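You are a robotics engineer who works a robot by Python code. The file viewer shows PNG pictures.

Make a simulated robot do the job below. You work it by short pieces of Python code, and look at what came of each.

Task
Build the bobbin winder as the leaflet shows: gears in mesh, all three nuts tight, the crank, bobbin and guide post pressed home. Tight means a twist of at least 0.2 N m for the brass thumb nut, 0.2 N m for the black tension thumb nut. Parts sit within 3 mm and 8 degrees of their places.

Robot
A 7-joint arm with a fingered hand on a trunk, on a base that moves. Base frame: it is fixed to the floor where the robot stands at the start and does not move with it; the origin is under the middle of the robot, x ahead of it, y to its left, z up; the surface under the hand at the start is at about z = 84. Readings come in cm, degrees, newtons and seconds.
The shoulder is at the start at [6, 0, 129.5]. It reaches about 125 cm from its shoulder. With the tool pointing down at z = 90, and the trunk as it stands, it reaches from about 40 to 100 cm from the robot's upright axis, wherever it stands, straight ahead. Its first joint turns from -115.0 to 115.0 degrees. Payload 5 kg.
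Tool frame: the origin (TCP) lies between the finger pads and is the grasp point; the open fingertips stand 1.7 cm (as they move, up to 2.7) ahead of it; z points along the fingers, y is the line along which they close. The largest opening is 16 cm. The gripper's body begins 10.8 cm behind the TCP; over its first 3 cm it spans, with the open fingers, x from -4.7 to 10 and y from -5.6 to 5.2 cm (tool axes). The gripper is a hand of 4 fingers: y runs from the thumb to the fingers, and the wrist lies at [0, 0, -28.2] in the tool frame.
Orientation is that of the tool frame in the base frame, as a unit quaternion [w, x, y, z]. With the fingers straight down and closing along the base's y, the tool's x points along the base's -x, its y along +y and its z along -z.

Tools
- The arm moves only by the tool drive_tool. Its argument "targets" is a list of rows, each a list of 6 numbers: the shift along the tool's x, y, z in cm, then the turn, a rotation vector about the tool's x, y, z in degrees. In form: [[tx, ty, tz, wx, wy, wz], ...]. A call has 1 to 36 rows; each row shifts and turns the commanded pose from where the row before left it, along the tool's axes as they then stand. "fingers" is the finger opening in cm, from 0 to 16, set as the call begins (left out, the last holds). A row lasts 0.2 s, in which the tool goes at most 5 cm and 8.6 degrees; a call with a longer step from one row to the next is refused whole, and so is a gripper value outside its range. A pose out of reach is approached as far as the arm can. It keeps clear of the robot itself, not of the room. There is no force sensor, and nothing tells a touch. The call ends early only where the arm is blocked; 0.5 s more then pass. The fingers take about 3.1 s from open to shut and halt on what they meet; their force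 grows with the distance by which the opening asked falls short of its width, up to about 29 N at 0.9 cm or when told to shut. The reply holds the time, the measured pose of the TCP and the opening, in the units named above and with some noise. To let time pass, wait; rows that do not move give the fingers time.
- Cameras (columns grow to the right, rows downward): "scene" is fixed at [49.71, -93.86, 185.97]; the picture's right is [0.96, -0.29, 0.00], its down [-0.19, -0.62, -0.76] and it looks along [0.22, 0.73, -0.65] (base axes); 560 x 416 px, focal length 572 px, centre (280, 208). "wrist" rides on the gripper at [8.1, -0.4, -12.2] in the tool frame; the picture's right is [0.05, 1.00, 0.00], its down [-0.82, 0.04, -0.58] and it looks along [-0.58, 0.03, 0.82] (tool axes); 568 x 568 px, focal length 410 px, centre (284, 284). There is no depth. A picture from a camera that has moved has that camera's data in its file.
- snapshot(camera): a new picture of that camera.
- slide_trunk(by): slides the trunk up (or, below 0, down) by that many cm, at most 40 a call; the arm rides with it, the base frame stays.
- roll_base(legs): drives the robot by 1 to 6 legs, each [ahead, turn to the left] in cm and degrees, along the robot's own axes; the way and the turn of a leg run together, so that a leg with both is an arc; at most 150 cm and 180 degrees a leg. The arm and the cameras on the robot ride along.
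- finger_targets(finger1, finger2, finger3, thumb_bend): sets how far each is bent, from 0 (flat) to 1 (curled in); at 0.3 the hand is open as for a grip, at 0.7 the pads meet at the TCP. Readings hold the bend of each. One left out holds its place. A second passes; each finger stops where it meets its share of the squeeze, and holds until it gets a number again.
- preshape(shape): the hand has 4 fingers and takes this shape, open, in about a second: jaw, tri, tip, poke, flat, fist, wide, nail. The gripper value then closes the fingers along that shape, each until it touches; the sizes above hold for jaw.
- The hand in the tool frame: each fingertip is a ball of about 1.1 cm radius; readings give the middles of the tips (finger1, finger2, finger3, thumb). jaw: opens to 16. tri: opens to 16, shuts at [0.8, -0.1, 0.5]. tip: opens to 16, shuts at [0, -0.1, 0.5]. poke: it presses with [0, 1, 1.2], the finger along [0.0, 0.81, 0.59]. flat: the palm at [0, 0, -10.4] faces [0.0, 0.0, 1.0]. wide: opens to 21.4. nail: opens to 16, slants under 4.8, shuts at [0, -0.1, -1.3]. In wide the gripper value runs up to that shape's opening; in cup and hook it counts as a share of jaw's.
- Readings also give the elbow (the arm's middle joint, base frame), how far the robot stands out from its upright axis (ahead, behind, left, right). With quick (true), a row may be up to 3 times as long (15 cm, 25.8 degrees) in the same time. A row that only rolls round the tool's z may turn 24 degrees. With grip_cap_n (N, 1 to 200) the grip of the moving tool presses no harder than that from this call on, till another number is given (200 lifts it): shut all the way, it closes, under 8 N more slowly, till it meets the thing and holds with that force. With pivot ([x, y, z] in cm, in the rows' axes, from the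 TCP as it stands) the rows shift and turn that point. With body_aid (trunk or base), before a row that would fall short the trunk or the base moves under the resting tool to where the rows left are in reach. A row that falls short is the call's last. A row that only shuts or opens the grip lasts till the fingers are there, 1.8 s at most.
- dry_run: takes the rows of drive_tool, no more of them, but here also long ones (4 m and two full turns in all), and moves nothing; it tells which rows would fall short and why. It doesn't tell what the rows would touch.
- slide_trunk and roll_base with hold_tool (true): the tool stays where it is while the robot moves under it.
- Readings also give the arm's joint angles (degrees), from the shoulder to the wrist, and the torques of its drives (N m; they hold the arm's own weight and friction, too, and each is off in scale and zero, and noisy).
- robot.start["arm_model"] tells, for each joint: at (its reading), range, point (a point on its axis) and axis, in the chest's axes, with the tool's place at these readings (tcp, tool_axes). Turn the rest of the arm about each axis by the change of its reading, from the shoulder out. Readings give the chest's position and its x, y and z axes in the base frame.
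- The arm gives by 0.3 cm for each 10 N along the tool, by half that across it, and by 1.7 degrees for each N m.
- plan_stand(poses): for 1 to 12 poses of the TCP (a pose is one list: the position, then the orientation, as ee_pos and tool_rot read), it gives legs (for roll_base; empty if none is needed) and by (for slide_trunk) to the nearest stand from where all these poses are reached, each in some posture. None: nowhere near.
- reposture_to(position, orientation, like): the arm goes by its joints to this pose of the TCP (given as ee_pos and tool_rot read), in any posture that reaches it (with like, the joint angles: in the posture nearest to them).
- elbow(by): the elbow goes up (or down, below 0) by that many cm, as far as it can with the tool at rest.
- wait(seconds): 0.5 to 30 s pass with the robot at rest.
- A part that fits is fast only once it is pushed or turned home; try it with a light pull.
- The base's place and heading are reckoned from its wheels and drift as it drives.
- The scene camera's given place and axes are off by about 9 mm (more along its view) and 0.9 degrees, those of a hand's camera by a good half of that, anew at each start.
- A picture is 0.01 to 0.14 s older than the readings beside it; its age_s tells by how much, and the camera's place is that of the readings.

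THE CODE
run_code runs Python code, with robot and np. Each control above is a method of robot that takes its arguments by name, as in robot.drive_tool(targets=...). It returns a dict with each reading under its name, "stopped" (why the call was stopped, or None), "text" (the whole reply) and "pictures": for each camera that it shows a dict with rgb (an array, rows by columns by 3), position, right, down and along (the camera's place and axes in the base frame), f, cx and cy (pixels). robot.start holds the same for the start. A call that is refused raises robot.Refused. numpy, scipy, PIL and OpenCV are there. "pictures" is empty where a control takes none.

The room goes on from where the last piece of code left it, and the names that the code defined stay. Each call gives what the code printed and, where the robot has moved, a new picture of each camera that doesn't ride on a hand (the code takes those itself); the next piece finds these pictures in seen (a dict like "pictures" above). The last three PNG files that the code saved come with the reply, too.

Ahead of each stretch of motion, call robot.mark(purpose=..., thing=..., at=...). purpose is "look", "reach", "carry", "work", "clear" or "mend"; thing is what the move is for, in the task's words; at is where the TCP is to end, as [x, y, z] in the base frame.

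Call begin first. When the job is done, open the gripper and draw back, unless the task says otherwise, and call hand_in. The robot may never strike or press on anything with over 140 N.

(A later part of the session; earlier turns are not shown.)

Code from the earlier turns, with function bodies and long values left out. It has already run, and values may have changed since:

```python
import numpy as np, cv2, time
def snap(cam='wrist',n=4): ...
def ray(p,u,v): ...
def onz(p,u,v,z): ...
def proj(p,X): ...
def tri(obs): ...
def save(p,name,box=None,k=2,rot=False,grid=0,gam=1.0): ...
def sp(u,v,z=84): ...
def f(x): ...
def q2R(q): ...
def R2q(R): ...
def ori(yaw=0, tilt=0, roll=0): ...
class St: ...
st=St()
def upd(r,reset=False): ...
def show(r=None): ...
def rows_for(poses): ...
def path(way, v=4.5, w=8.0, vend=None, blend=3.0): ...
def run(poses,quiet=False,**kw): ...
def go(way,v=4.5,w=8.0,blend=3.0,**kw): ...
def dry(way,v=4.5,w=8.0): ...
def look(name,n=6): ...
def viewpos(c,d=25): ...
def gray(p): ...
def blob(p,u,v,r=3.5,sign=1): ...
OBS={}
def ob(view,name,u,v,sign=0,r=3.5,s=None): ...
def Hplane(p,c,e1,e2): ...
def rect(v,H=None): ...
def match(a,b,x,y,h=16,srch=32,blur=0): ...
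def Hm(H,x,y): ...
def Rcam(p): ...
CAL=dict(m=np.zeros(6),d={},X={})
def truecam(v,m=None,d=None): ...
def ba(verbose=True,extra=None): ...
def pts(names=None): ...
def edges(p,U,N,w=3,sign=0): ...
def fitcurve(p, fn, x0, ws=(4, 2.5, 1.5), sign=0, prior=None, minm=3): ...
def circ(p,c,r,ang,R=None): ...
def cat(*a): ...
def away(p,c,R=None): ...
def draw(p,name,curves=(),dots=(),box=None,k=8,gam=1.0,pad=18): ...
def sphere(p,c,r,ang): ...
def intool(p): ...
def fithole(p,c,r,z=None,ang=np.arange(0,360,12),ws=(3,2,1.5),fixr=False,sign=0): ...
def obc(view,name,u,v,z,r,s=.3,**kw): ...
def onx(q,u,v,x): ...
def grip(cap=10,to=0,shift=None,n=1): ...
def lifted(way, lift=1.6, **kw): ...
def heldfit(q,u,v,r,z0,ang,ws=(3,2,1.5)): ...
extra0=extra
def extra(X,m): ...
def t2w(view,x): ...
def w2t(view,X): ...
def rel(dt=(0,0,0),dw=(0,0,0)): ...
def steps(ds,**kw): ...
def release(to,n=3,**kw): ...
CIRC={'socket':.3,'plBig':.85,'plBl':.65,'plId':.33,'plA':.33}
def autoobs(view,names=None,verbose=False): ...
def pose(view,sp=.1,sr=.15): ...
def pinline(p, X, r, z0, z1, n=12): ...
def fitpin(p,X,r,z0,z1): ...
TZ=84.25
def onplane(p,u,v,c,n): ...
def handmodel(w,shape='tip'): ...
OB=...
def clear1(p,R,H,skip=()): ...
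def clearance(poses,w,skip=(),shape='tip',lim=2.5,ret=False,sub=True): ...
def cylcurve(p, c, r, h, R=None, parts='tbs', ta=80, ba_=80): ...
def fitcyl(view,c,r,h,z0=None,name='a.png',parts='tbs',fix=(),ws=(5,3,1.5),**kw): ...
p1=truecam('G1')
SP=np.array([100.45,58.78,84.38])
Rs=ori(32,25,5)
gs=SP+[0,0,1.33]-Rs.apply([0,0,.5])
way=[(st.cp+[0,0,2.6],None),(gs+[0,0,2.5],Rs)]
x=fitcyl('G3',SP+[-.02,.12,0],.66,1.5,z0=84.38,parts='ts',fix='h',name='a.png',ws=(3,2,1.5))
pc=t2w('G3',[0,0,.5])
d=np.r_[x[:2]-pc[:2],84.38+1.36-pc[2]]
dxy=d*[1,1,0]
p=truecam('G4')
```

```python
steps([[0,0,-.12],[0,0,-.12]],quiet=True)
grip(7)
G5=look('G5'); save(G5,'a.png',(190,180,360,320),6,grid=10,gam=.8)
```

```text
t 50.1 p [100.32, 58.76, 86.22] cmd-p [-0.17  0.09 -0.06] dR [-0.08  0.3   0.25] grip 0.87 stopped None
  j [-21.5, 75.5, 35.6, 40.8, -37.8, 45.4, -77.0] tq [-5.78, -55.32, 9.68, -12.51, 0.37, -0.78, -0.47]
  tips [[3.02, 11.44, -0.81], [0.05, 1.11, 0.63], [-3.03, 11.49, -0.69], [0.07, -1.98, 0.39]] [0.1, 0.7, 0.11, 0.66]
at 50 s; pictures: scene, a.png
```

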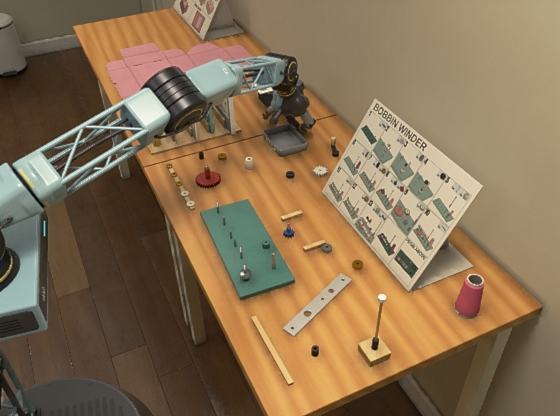

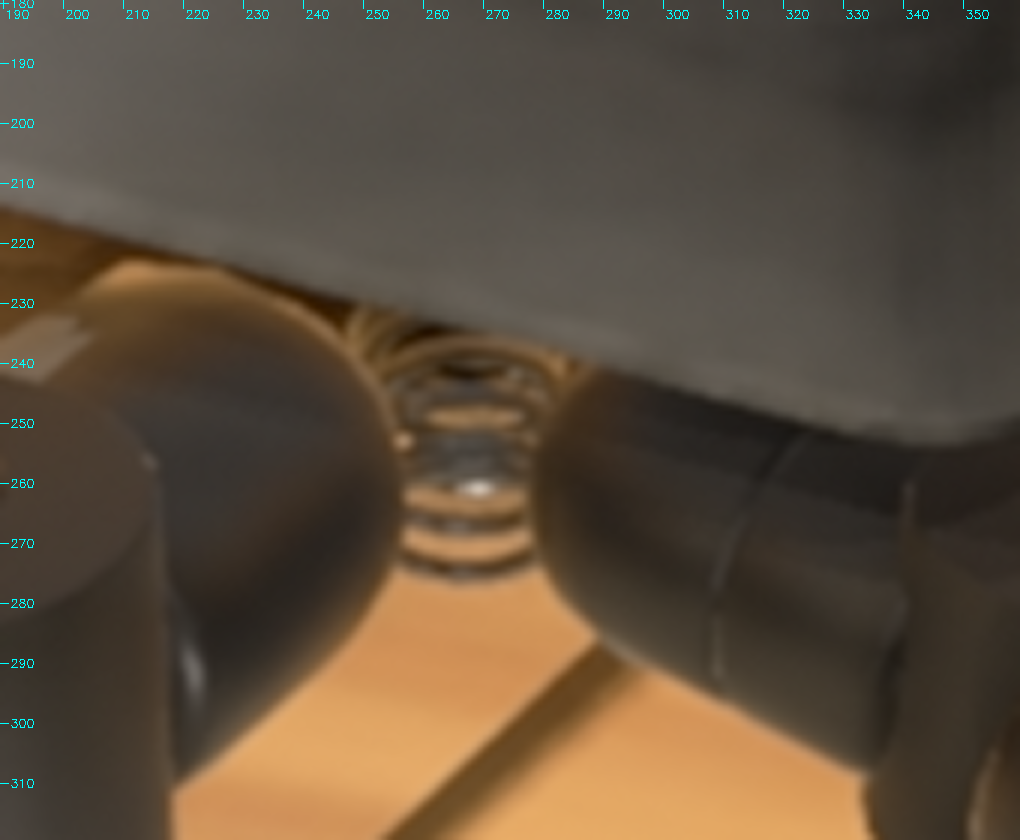

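```python
del OB['spring']
Rp=ori(28,25,5); ts=CAL['X']['tstud']
hs=np.array([0,-.33,.5])
hov=np.array([ts[0],ts[1],ts[2]+1.3+1.3])-Rp.apply(hs); print(hov)
robot.mark(purpose='carry',thing='spring',at=(hov-[0,0,4.1]).tolist())
way=[(st.cp+[-.2,-.4,5],None),([90,46,96],None),([67.5,3,96.5],Rp),(hov,Rp)]
clearance(path(way),1.0,skip=['table'],lim=2); dry(way)
steps([[0,0,.4],[0,0,.7],[0,0,.9],[0,-.1,1.0]],quiet=True)
G6=look('G6',3); save(G6,'b.png',(190,180,360,320),6,grid=10,gam=.8); show()
```

```text
[66.63 -1.31 93.83]
clear 18 [('printer', 0.68, 'idle', 0), ('tray', 1.12, 'ftip', 0), ('tstud', 1.56, 'ttip', 17)]
18 every row is in reach
fingertips at the last pose, as now bent (base frame): [[58.3, 7.0, 94.0], [66.4, -0.3, 93.2], [63.1, 9.6, 96.5], [67.8, -2.9, 93.2]]
t 51.4 p [100.42, 58.64, 88.89] cmd-p [-0.27  0.11  0.27] dR [-0.25  0.01  0.29] grip 0.85 stopped None
  j [-21.3, 73.6, 36.0, 41.2, -37.1, 46.9, -77.3] tq [-3.54, -58.36, 9.62, -15.25, -0.1, -1.01, -0.51]
at 51 s; pictures: scene, b.png
```

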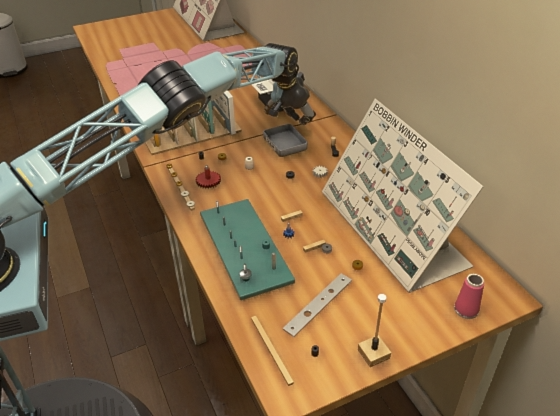

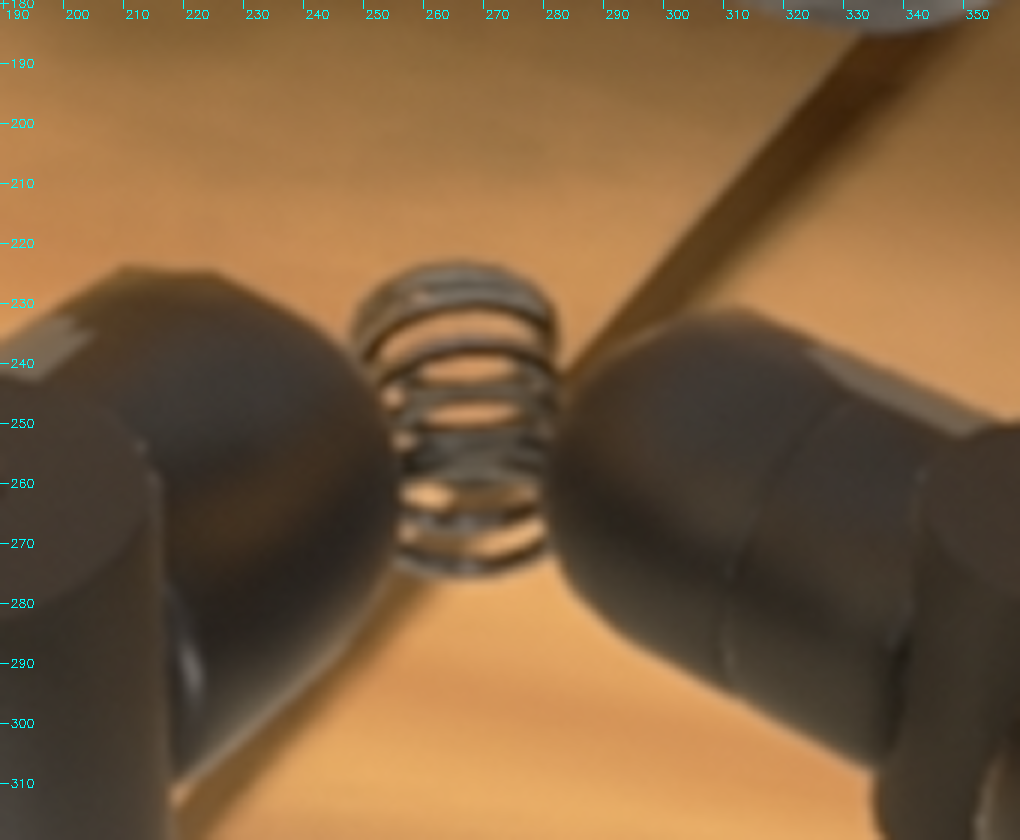

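```python
way[0]=(st.cp+[-.5,-.8,3],None)
go(way)
G7=look('G7'); save(G7,'a.png',k=2,grid=50); save(G7,'b.png',(220,130,320,290),7,grid=10,gam=.8)
CIRC['socket']=.3
autoobs('G7');pose('G7')
```

```text
t 55.5 p [66.55, -1.52, 93.49] cmd-p [0.08 0.21 0.34] dR [-0.17  0.13 -0.11] grip 0.61 stopped None
  j [56.1, 31.3, 51.1, 134.7, -24.8, 8.8, -108.1] tq [-4.94, -26.08, 8.19, -9.64, 0.14, -0.99, -0.63]
auto G7 [('plBl', [0.4, -1.4])]
pose G7 [ 0.03 -0.    0.06 -0.02 -0.06  0.01] res [-0.0, 0.1] tcp [66.53 -1.45 93.61] cmd [66.63 -1.31 93.83]
at 56 s; pictures: scene, a.png, b.png
```

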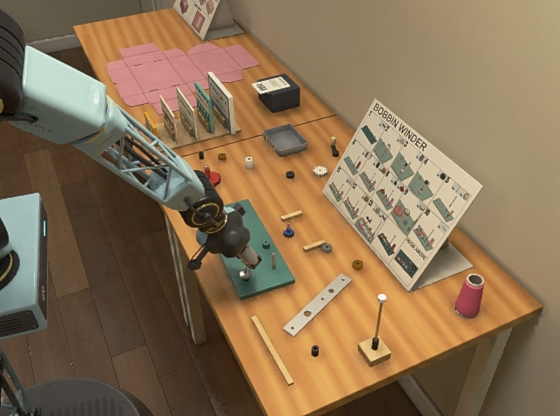

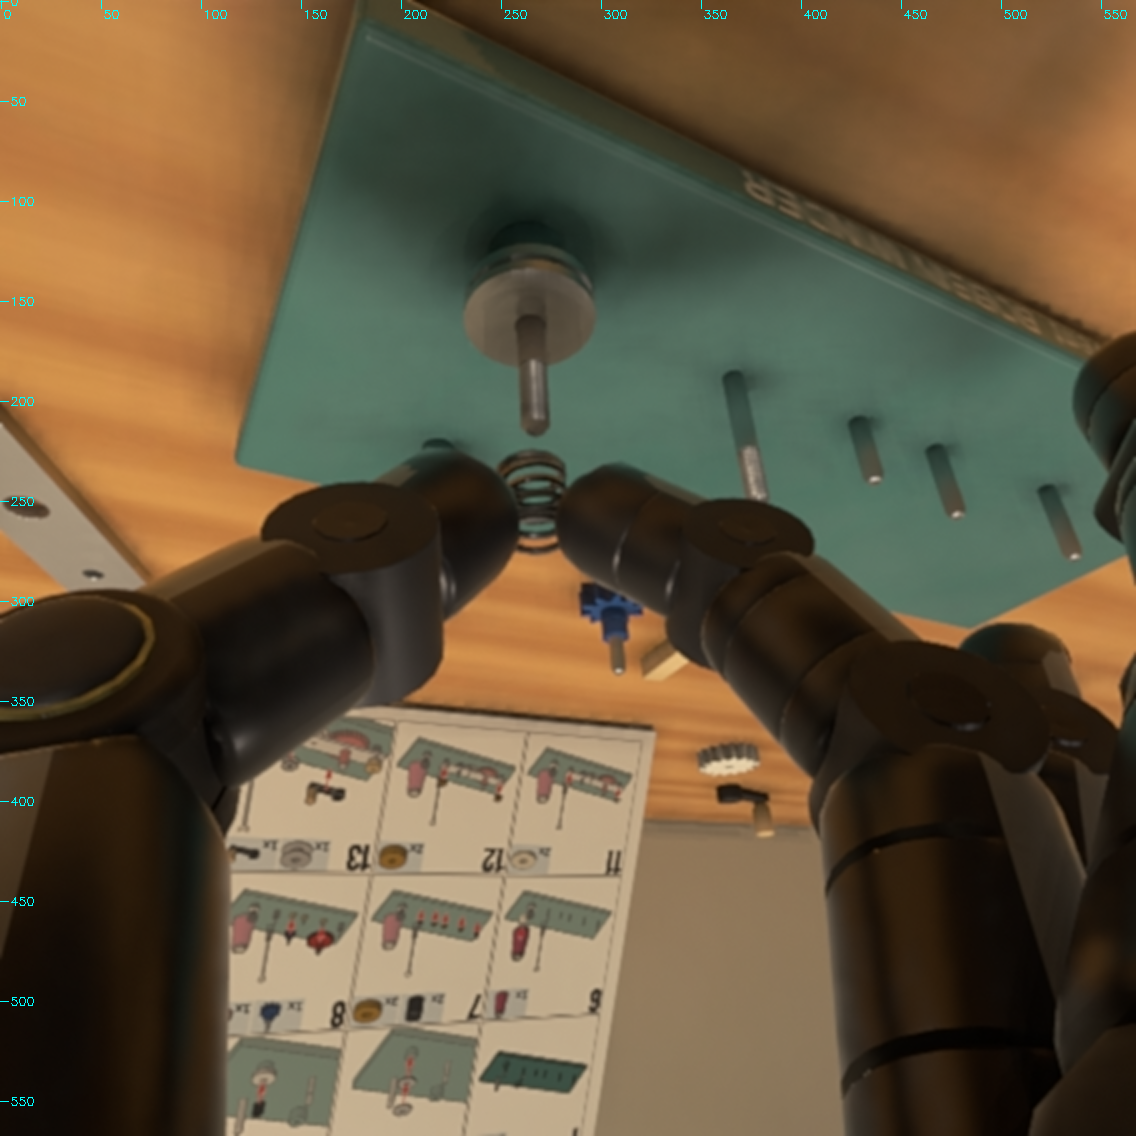

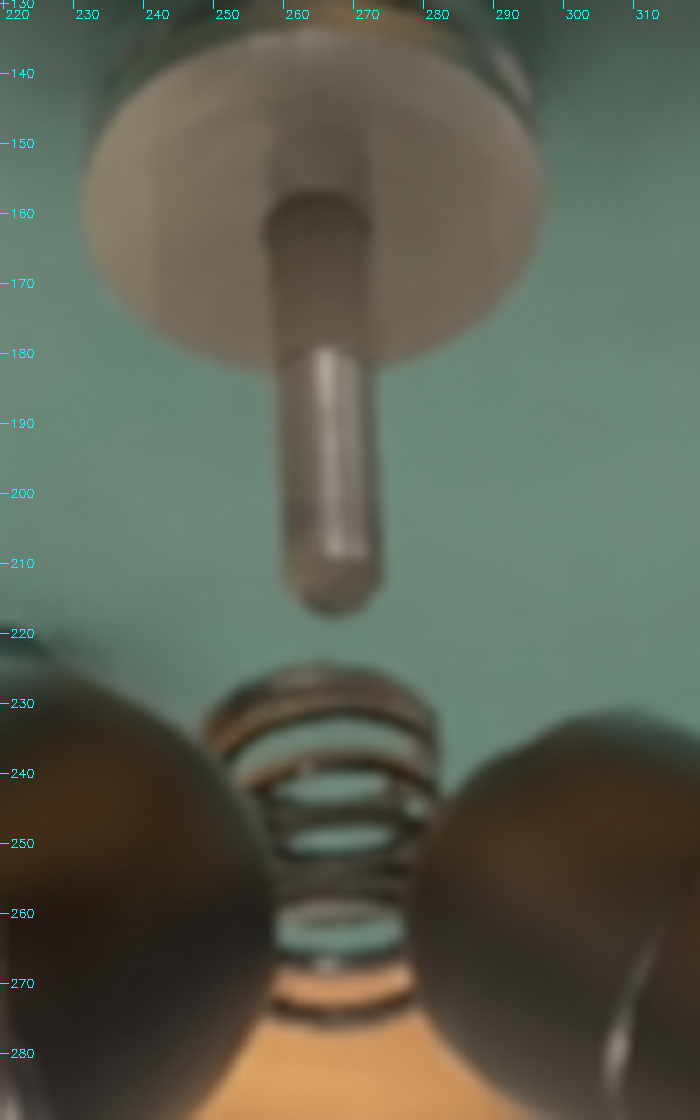

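```python
x=fitcyl('G2',SP,.66,1.47,z0=84.38,name=None,ws=(3,2,1.5)); rs_,hs_=x[2],x[3]
def heldcyl(view,c0,r,h,name=None,parts='tb',**kw):
    p=truecam(view); c=t2w(view,c0)
    x,E,res=fitcurve(p,lambda x:cylcurve(p,x,r,h,parts=parts,**kw),c,ws=(5,3,1.5))
    print('held',view,'foot world',x,'tool',w2t(view,x),'res',round(res,2))
    if name: draw(p,name,[cylcurve(p,x,r,h,parts='tTbs')[0]],[E],k=10)
    return x
c0=np.array([0,-.3,.5])+Rp.inv().apply([0,0,-1.25]); print(c0)
heldcyl('G6',c0,rs_,hs_,'a.png',ta=32,ba_=72)
for n,(u,v) in dict(ax3=(437.3,239.2),ax2=(478.5,256.7),ax1=(537,277.3),blue=(309,335.5)).items(): ob('G7',n,u,v,1,r=2.5,s=.5)
ob('G7','tstud',267,213.8,s=.6);ob('G7','cBR',118,231,s=1);ob('G7','idler',364.5,382.5,s=.8);ob('G7','handle',382.5,416.5,s=1)
OBS.pop(('G7','plBl'),None)
ba(False,extra);pose('G7');pts(['tstud','ax1','ax2','ax3','studR','studL','idler','handle','blue']);print(CAL['m'])
x=heldcyl('G7',c0,rs_,hs_,'b.png',ta=32,ba_=72)
```

```text
cyl G2 [100.504, 58.766, 0.664, 1.465] res 0.29
[ 0.53 -0.4   1.63]
held G6 foot world [100.81  58.77  86.92] tool [ 0.36 -0.4   1.95] res 0.28
pose G7 [ 0.03 -0.02  0.02 -0.   -0.03 -0.  ] res [-0.0, -0.0, 0.2, -0.0, -0.2, 0.0, 0.4, -0.2, -0.1, 0.1, -0.4, 0.2, -0.3, 0.5, -0.1, 0.0] tcp [66.53 -1.46 93.57] cmd [66.63 -1.31 93.83]
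tstud [66.92 -1.44 90.77] [0.04 0.04 0.08]
ax1 [66.31 18.89 88.57] [0.04 0.05 0.09]
ax2 [66.83 13.37 88.3 ] [0.04 0.04 0.09]
ax3 [67.13 10.09 87.93] [0.04 0.04 0.09]
studR [67.59  5.44 89.91] [0.05 0.05 0.12]
studL [65.84 24.13 89.91] [0.04 0.05 0.12]
idler [98.8  34.46 85.25] [0.12 0.07 0.15]
handle [107.39  46.2   87.58] [0.17 0.11 0.18]
blue [81.74 11.76 88.05] [0.05 0.05 0.09]
[ 0.23  0.01  0.33 -0.09  0.26  0.01]
held G7 foot world [67.21 -1.36 91.58] tool [ 0.26 -0.41  2.06] res 0.22
at 56 s; pictures: a.png, b.png
```

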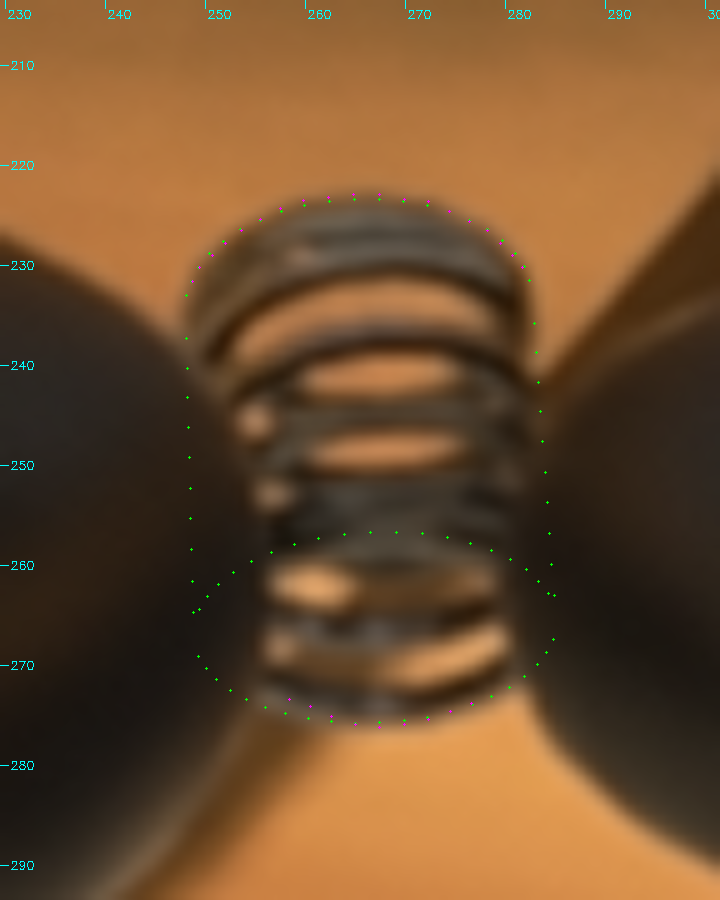

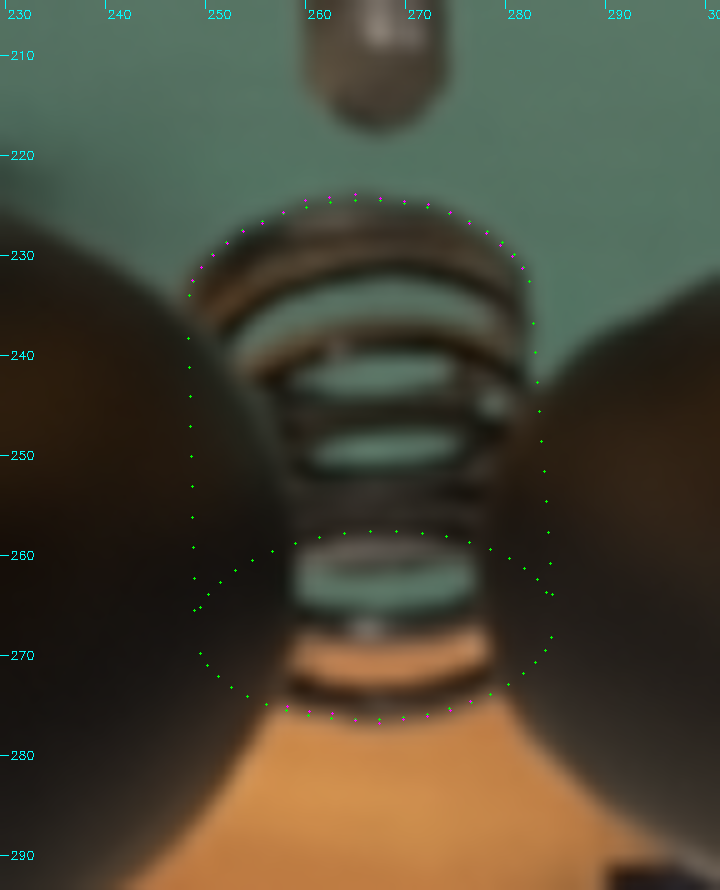

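```python
er=np.array([np.cos(np.radians(28)),np.sin(np.radians(28)),0]); el=np.array([-er[1],er[0],0])
steps([-.16*er+.04*el+[0,0,-.2],[0,0,-.3],[0,0,-.3],[0,0,-.25],[0,0,-.25],[0,0,-.25]])
G8=look('G8'); save(G8,'a.png',(220,150,320,290),7,grid=10,gam=.8)
```

```text
t 57.2 p [66.61, -1.29, 92.1] cmd-p [-0.14 -0.06  0.18] dR [-0.06  0.04  0.01] grip 0.01 stopped None
  j [53.2, 32.1, 47.8, 134.9, -25.7, 6.8, -107.5] tq [-4.23, -27.18, 8.63, -8.18, 0.09, -0.75, -0.66]
at 57 s; pictures: scene, a.png
```

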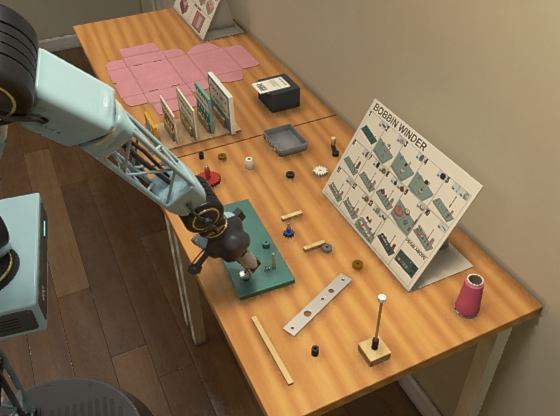

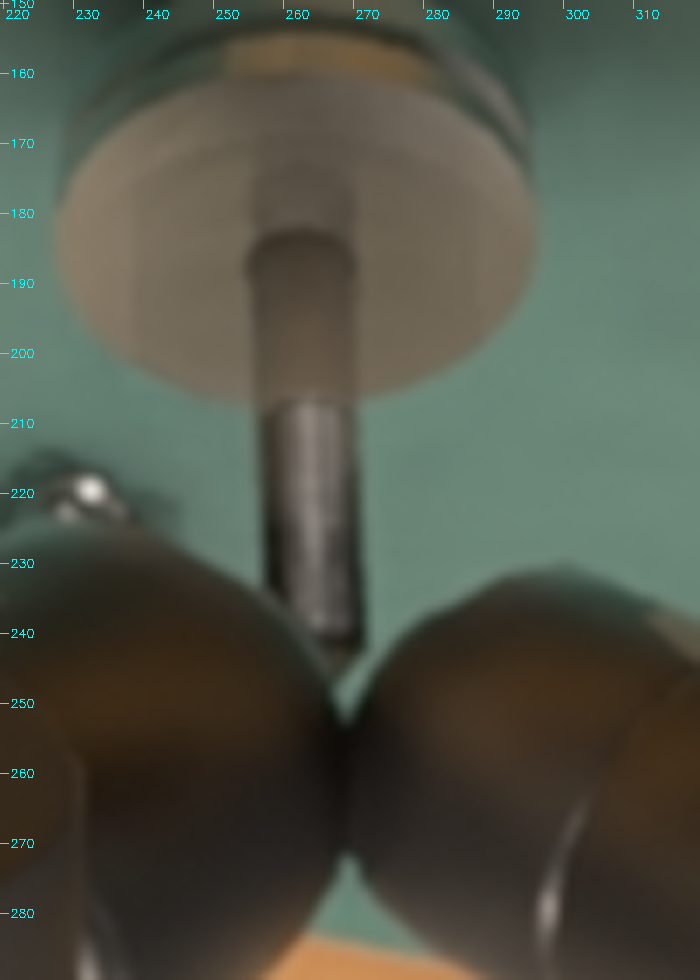

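```python
save(G8,'a.png',(150,150,330,300),7,grid=10,gam=.7); S3=snap('scene',10); save(S3,'b.png',(225,230,305,305),14,grid=10,gam=.8)
```

```text
at 57 s; pictures: a.png, b.png
```

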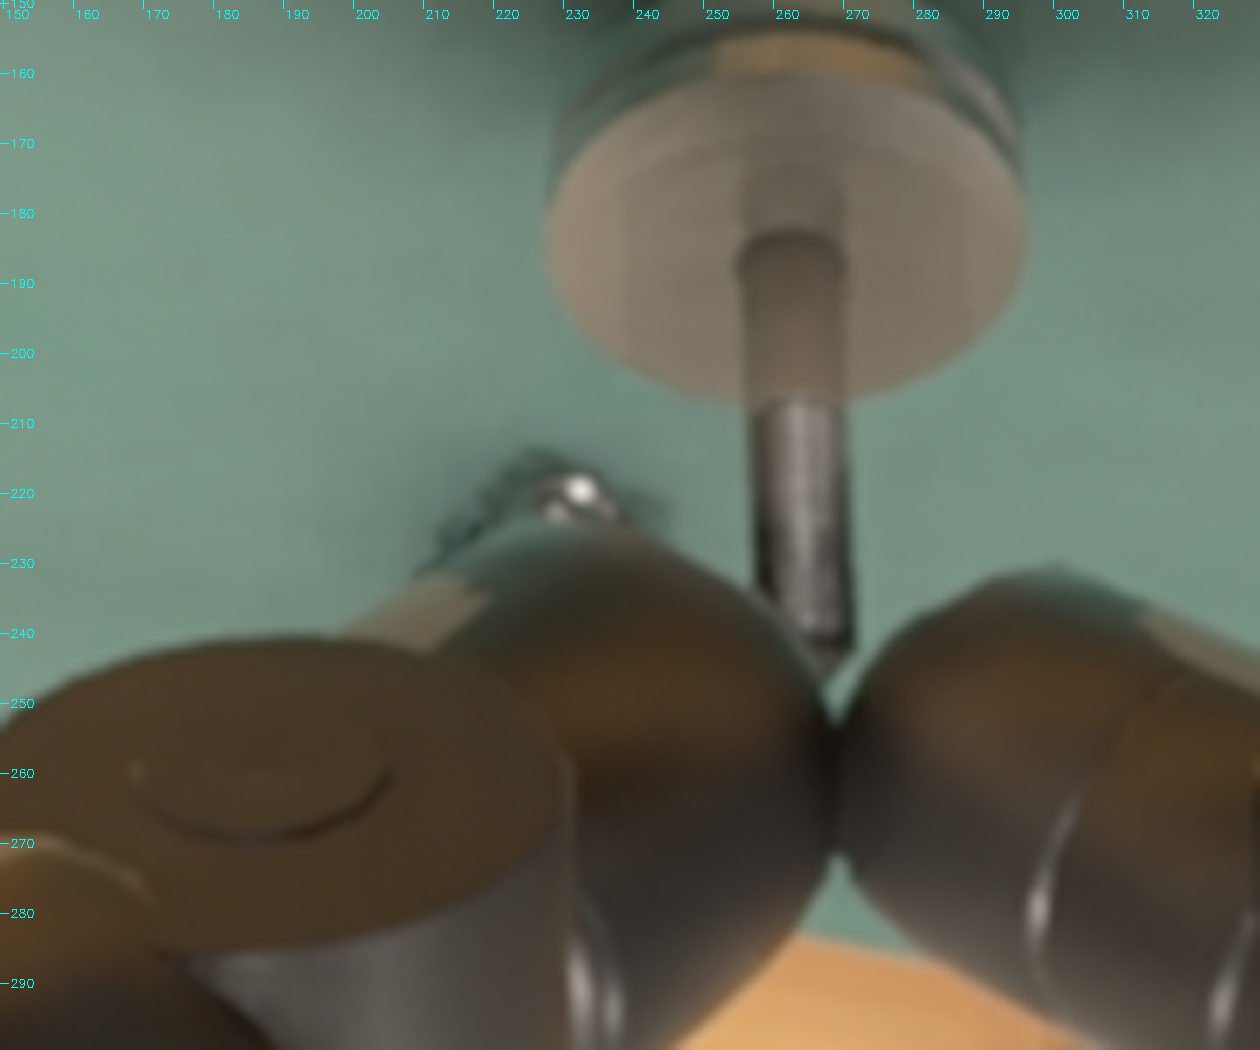

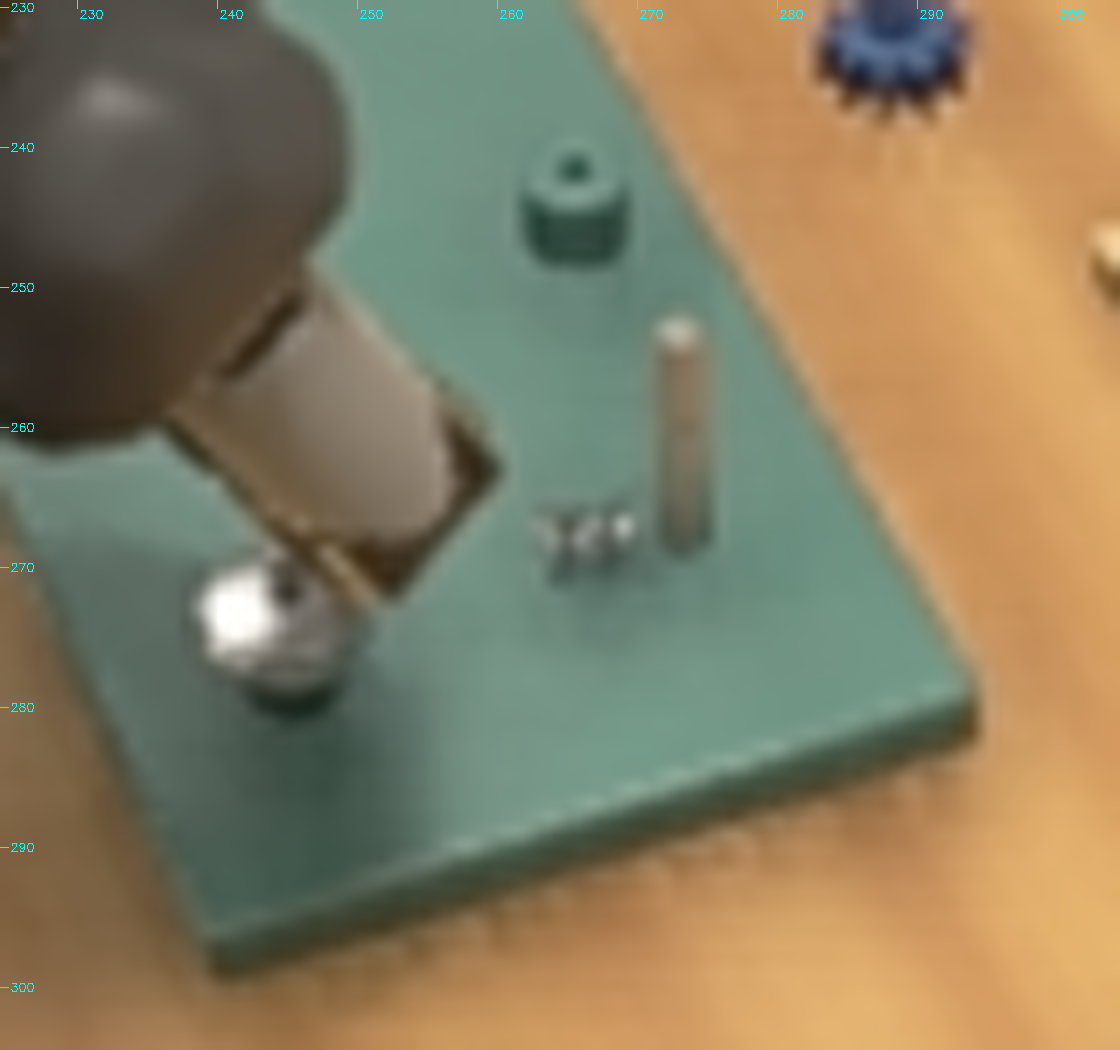

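```python
print(onz(truecam('S'),266.3,267.8,86.25))
robot.mark(purpose='mend',thing='spring',at=[72.6,-.3,86])
go([(st.cp+[.5,0,2.5],None),([72.4,-.3,96],ori(-5))])
r=upd(robot.preshape(shape='nail')); print(r['fingertips'],r['bend'],r['grip_width'])
H1=look('H1'); save(H1,'a.png',k=2,grid=50);save(H1,'b.png',(230,110,330,220),9,grid=10)
```

```text
[72.45  0.   86.25]
t 59.4 p [72.36, -0.22, 95.86] cmd-p [ 0.04 -0.08  0.14] dR [ 0.11 -0.12  0.27] grip 0.01 stopped None
  j [21.9, 29.8, 26.9, 113.3, -19.9, 41.6, -67.8] tq [-3.86, -33.96, 4.68, -11.88, 0.09, -0.54, -0.48]
[[3.09, 12.4, -1.4], [0.0, 8.74, 0.86], [-3.03, 12.13, -1.12], [0.02, -8.52, 0.71]] [0.02, 0.31, 0.05, 0.32] 15.98
at 60 s; pictures: scene, a.png, b.png
```

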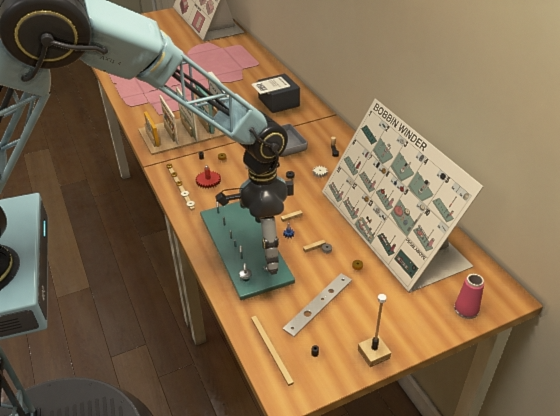

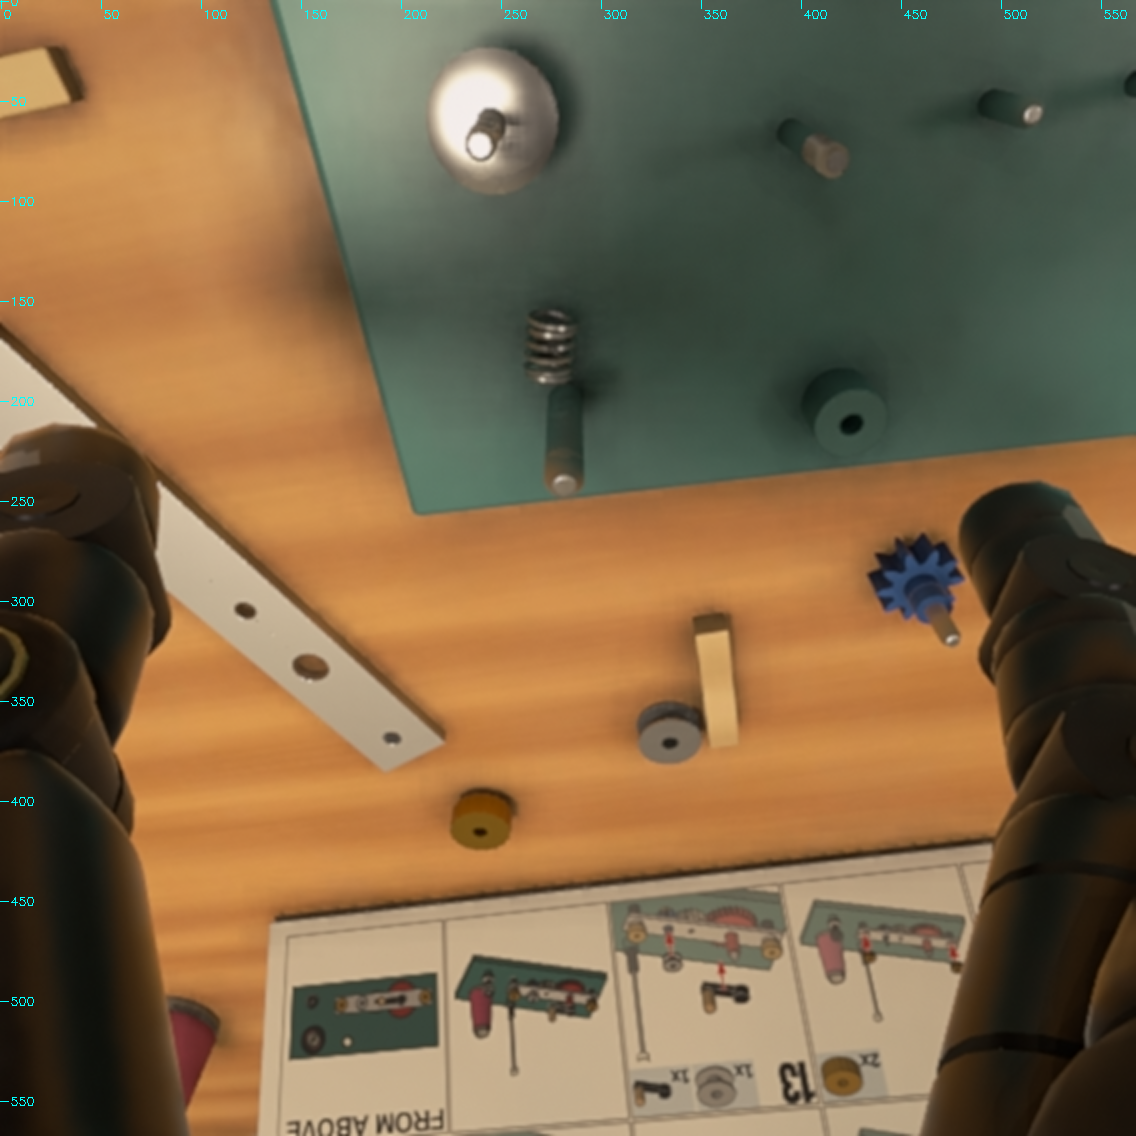

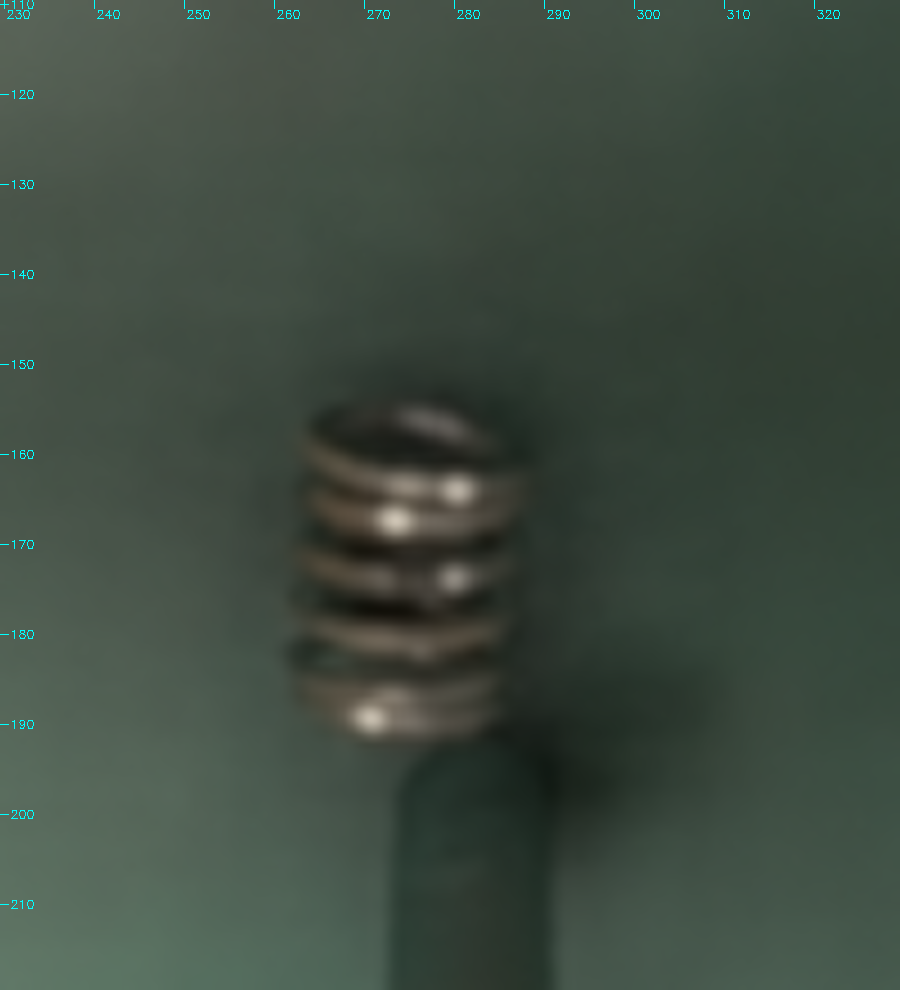

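```python
for n,(u,v,sg) in dict(tstud=(240.5,72.5,1),ax3=(516.5,56.5,1),conepin=(282,242,1),blue=(476,319.5,1),bobbin=(334.5,371.5,-1),brassR=(239.5,415.5,-1),cBR=(207,257,0),plB=(196,369,-1)).items(): ob('H1',n,u,v,sg,r=(7 if n in('tstud','conepin') else 4.5),s=.5)
ob('S','bobbin',150+885/5-.4,110+686/5-.4,s=.5);ob('S','brassR',150+1038/5-.4,110+768/5-.4,s=.5)
autoobs('H1'); 
def extra(X,m): return extra0(X,m)+[(X['boss'][2]-X['cFR'][2]-1.3)/.15,(X['plB'][2]-X['plA'][2])/.01]
ba(False,extra);pose('H1');pts(['tstud','conepin','socket','cBR','bobbin','brassR','plA','plB','plBig','plBl','plId'])
PZ=np.mean([CAL['X'][n][2] for n in ('cBR','cFR','cFL','cBL')]); print(PZ)
p=truecam('H1'); a=onz(p,275.3,158.8,PZ+.66);b=onz(p,274,187,PZ+.66); SC=(a+b)/2; print(a,b,np.linalg.norm(a-b),np.degrees(np.arctan2(*(b-a)[1::-1])))
go([([*SC[:2],89.6],None)],v=1.2,fingers=2.5)
r=release(2.5,1); show(); print(r['fingertips'],r['bend'])
H2=look('H2'); save(H2,'a.png',(130,160,420,400),5,grid=20,gam=.7)
S=snap('scene',6); save(S,'b.png',(220,200,320,300),10,grid=10,gam=.7)
```

```text
blob moved H1 ax3 516.5 56.5 514.7169667888064 56.185691039758694
blob moved H1 conepin 282 242 279.7400465095886 239.18518558407436
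auto H1 [('socket', [1.0, -0.1]), ('plBl', [-0.0, 0.1]), ('plId', [-0.1, 0.2])]
pose H1 [ 0.04 -0.03 -0.09 -0.03 -0.01 -0.  ] res [0.1, 0.0, -0.3, 0.1, -0.1, 0.0, 0.3, -0.0, -0.0, -0.1, -0.1, -0.1, 0.1, -0.1, -0.0, 0.0, 0.1, -0.0, -0.0, 0.0, -0.1, -0.1] tcp [72.44 -0.27 95.82] cmd [72.4 -0.3 96. ]
tstud [66.9  -1.43 90.81] [0.03 0.04 0.08]
conepin [74.19 -0.12 90.77] [0.06 0.04 0.12]
socket [74.48  7.62 87.45] [0.04 0.04 0.09]
cBR [77.98 -5.02 85.66] [0.06 0.05 0.1 ]
bobbin [89.3   3.48 85.13] [0.15 0.07 0.17]
brassR [94.2  -4.57 85.47] [0.14 0.07 0.14]
plA [ 73.17 -17.65  84.64] [0.05 0.06 0.1 ]
plB [89.13 -7.72 84.64] [0.08 0.06 0.1 ]
plBig [ 77.67 -14.84  84.64] [0.05 0.05 0.1 ]
plBl [ 85.16 -10.16  84.67] [0.09 0.06 0.11]
plId [ 82.39 -11.92  84.64] [0.06 0.05 0.1 ]
85.65346145159856
[71.68 -0.39 86.31] [73.24 -0.53 86.31] 1.5657520513533156 -5.3474799049580115
t 62.1 p [72.51, -0.48, 89.46] cmd-p [-0.05  0.02  0.14] dR [ 0.11 -0.    0.16] grip 6.74 stopped None
  j [19.3, 35.0, 23.5, 114.6, -23.6, 35.0, -65.0] tq [-3.59, -36.81, 5.52, -10.81, -0.02, -0.39, -0.55]
t 63.2 p [72.51, -0.49, 89.46] cmd-p [-0.05  0.03  0.14] dR [ 0.11 -0.    0.16] grip 2.78 stopped None
  j [19.3, 35.0, 23.5, 114.6, -23.6, 35.0, -65.0] tq [-3.28, -36.12, 5.88, -10.61, 0.02, -0.3, -0.64]
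[[3.02, 12.43, -1.51], [0.04, 2.35, -1.29], [-2.96, 12.45, -1.52], [0.05, -2.66, -1.36]] [0.02, 0.69, 0.02, 0.54]
at 63 s; pictures: scene, a.png, b.png
```

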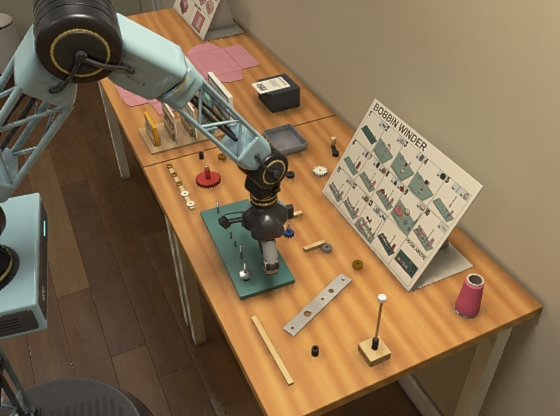

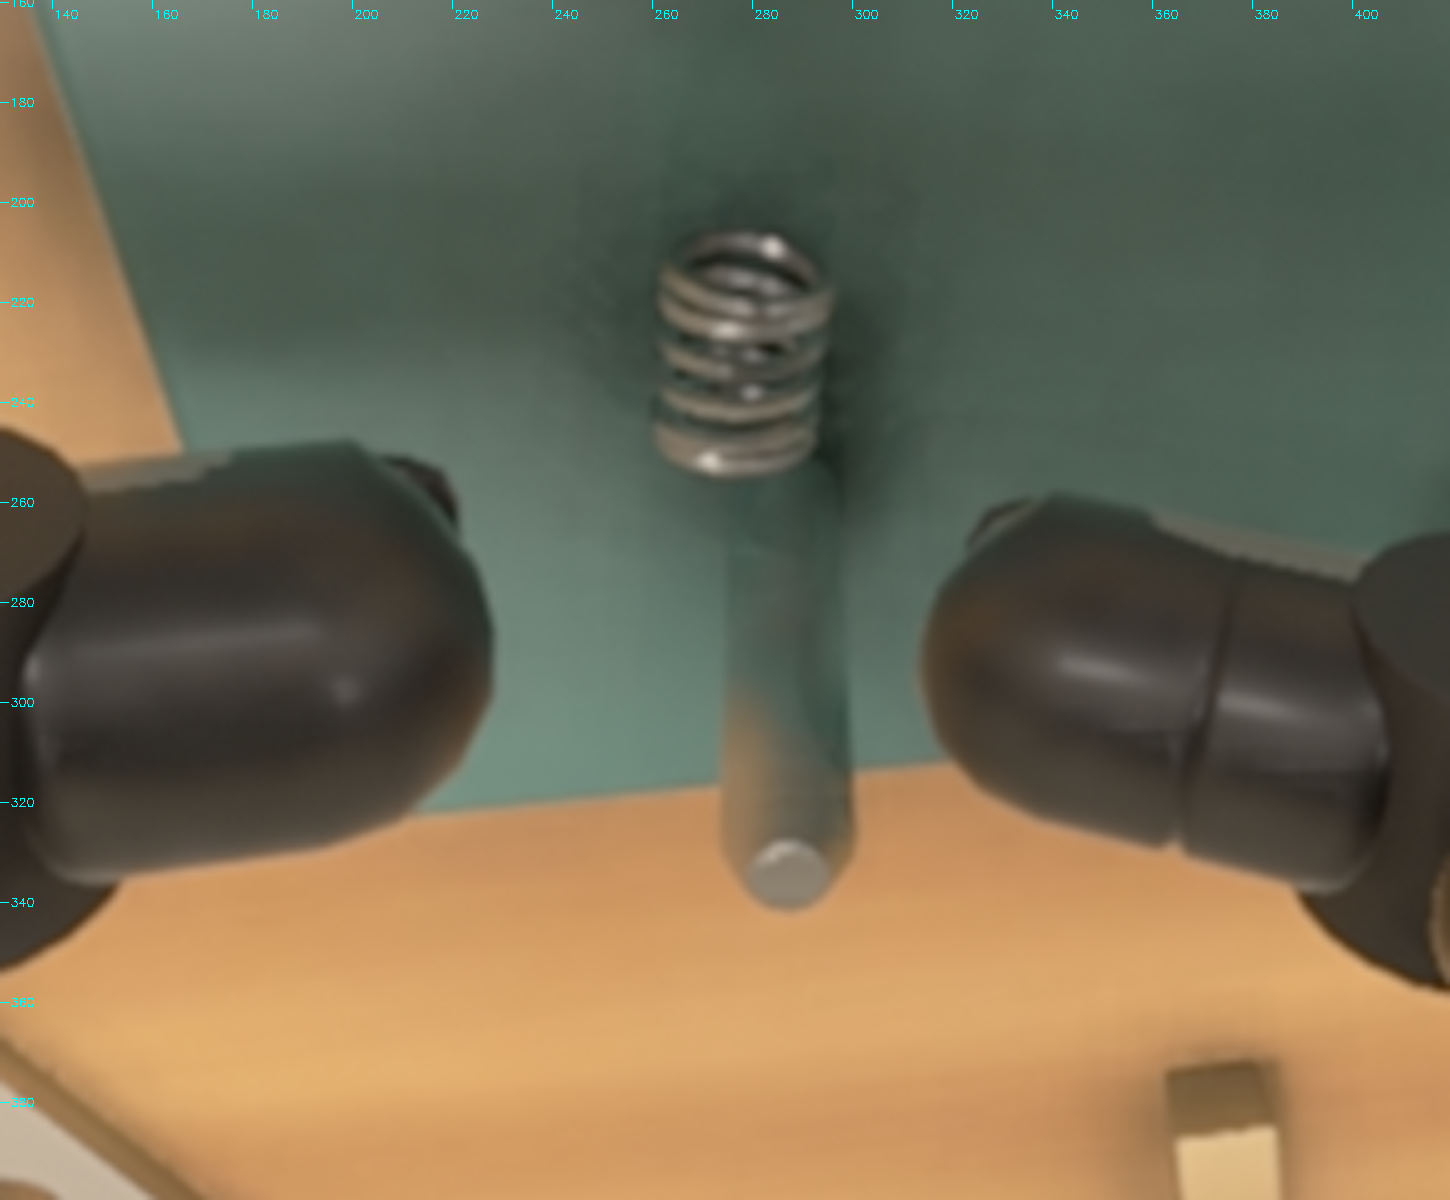

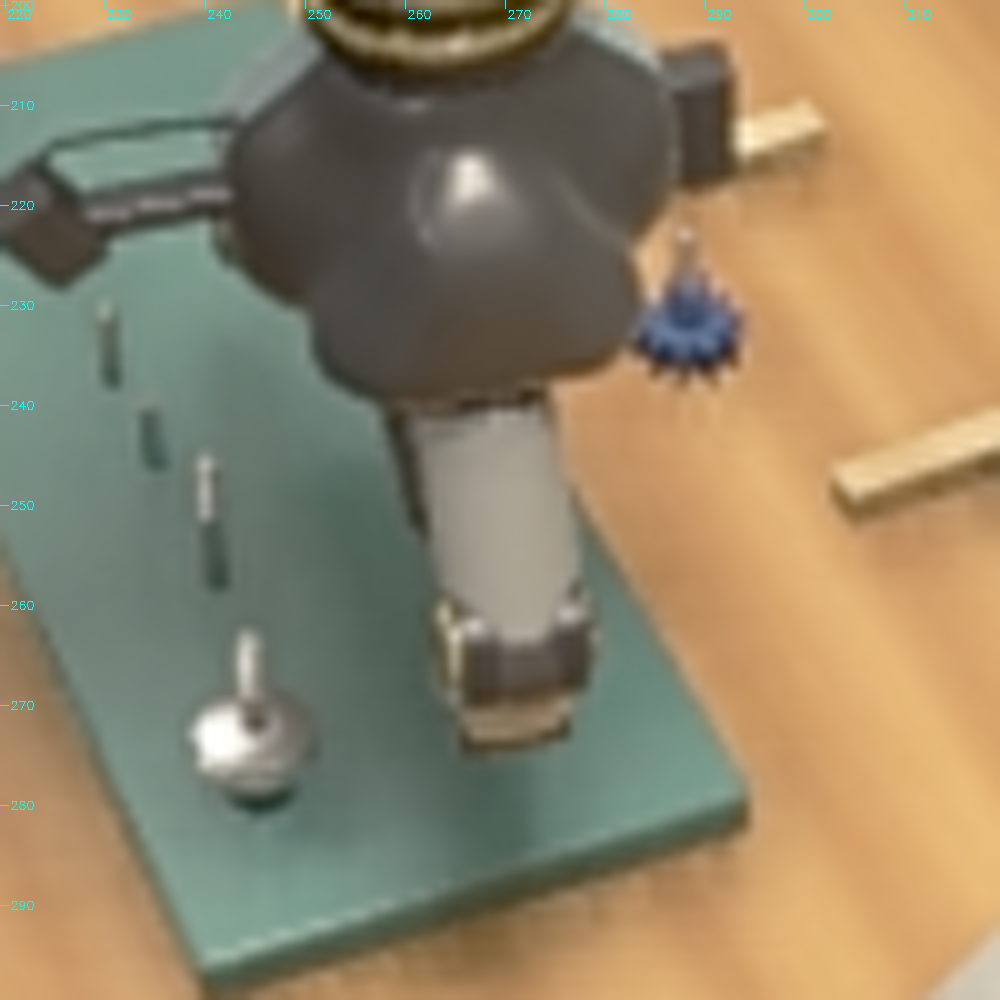

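```python
ob('H2','conepin',287.2,334.6,s=.5); ob('H2','cBR',*proj(truecam('H2'),CAL['X']['cBR']),s=50); autoobs('H2'); pose('H2')
p=truecam('H2'); a=onz(p,278.5,216.3,PZ+.66);b=onz(p,276,246.8,PZ+.66); SC=(a+b)/2; print(a,b,w2t('H2',SC))
pc=t2w('H2',[0,-.05,0]); d=SC-pc; d[2]=0; print(d)
zt=PZ+.12
n=7; dz=(zt-st.cp[2])
steps([d*.7+[0,0,dz*.15]]+[[0,0,dz*f] for f in (.22,.22,.16,.12,.08,.05)])
H3=look('H3'); save(H3,'a.png',(190,220,360,350),7,grid=10,gam=.7)
```

```text
auto H2 [('socket', [-1.0, 0.2]), ('plBl', [-0.1, 0.1])]
pose H2 [-0.02  0.06 -0.01 -0.05 -0.07 -0.11] res [0.2, -0.3, -0.8, 0.4, -0.0, 0.1, -0.1, 0.1] tcp [72.4  -0.48 89.41] cmd [72.46 -0.46 89.6 ]
[71.85 -0.37 86.31] [73.27 -0.54 86.31] [-0.15  0.04  3.1 ]
[0.16 0.07 0.  ]
t 65.0 p [72.8, -0.43, 85.68] cmd-p [-0.23  0.02  0.09] dR [ 0.11 -0.    0.16] grip 2.54 stopped None
  j [17.5, 38.4, 21.3, 114.4, -25.6, 31.7, -63.3] tq [-4.21, -37.97, 5.18, -9.94, -0.06, -0.34, -0.59]
at 65 s; pictures: scene, a.png
```

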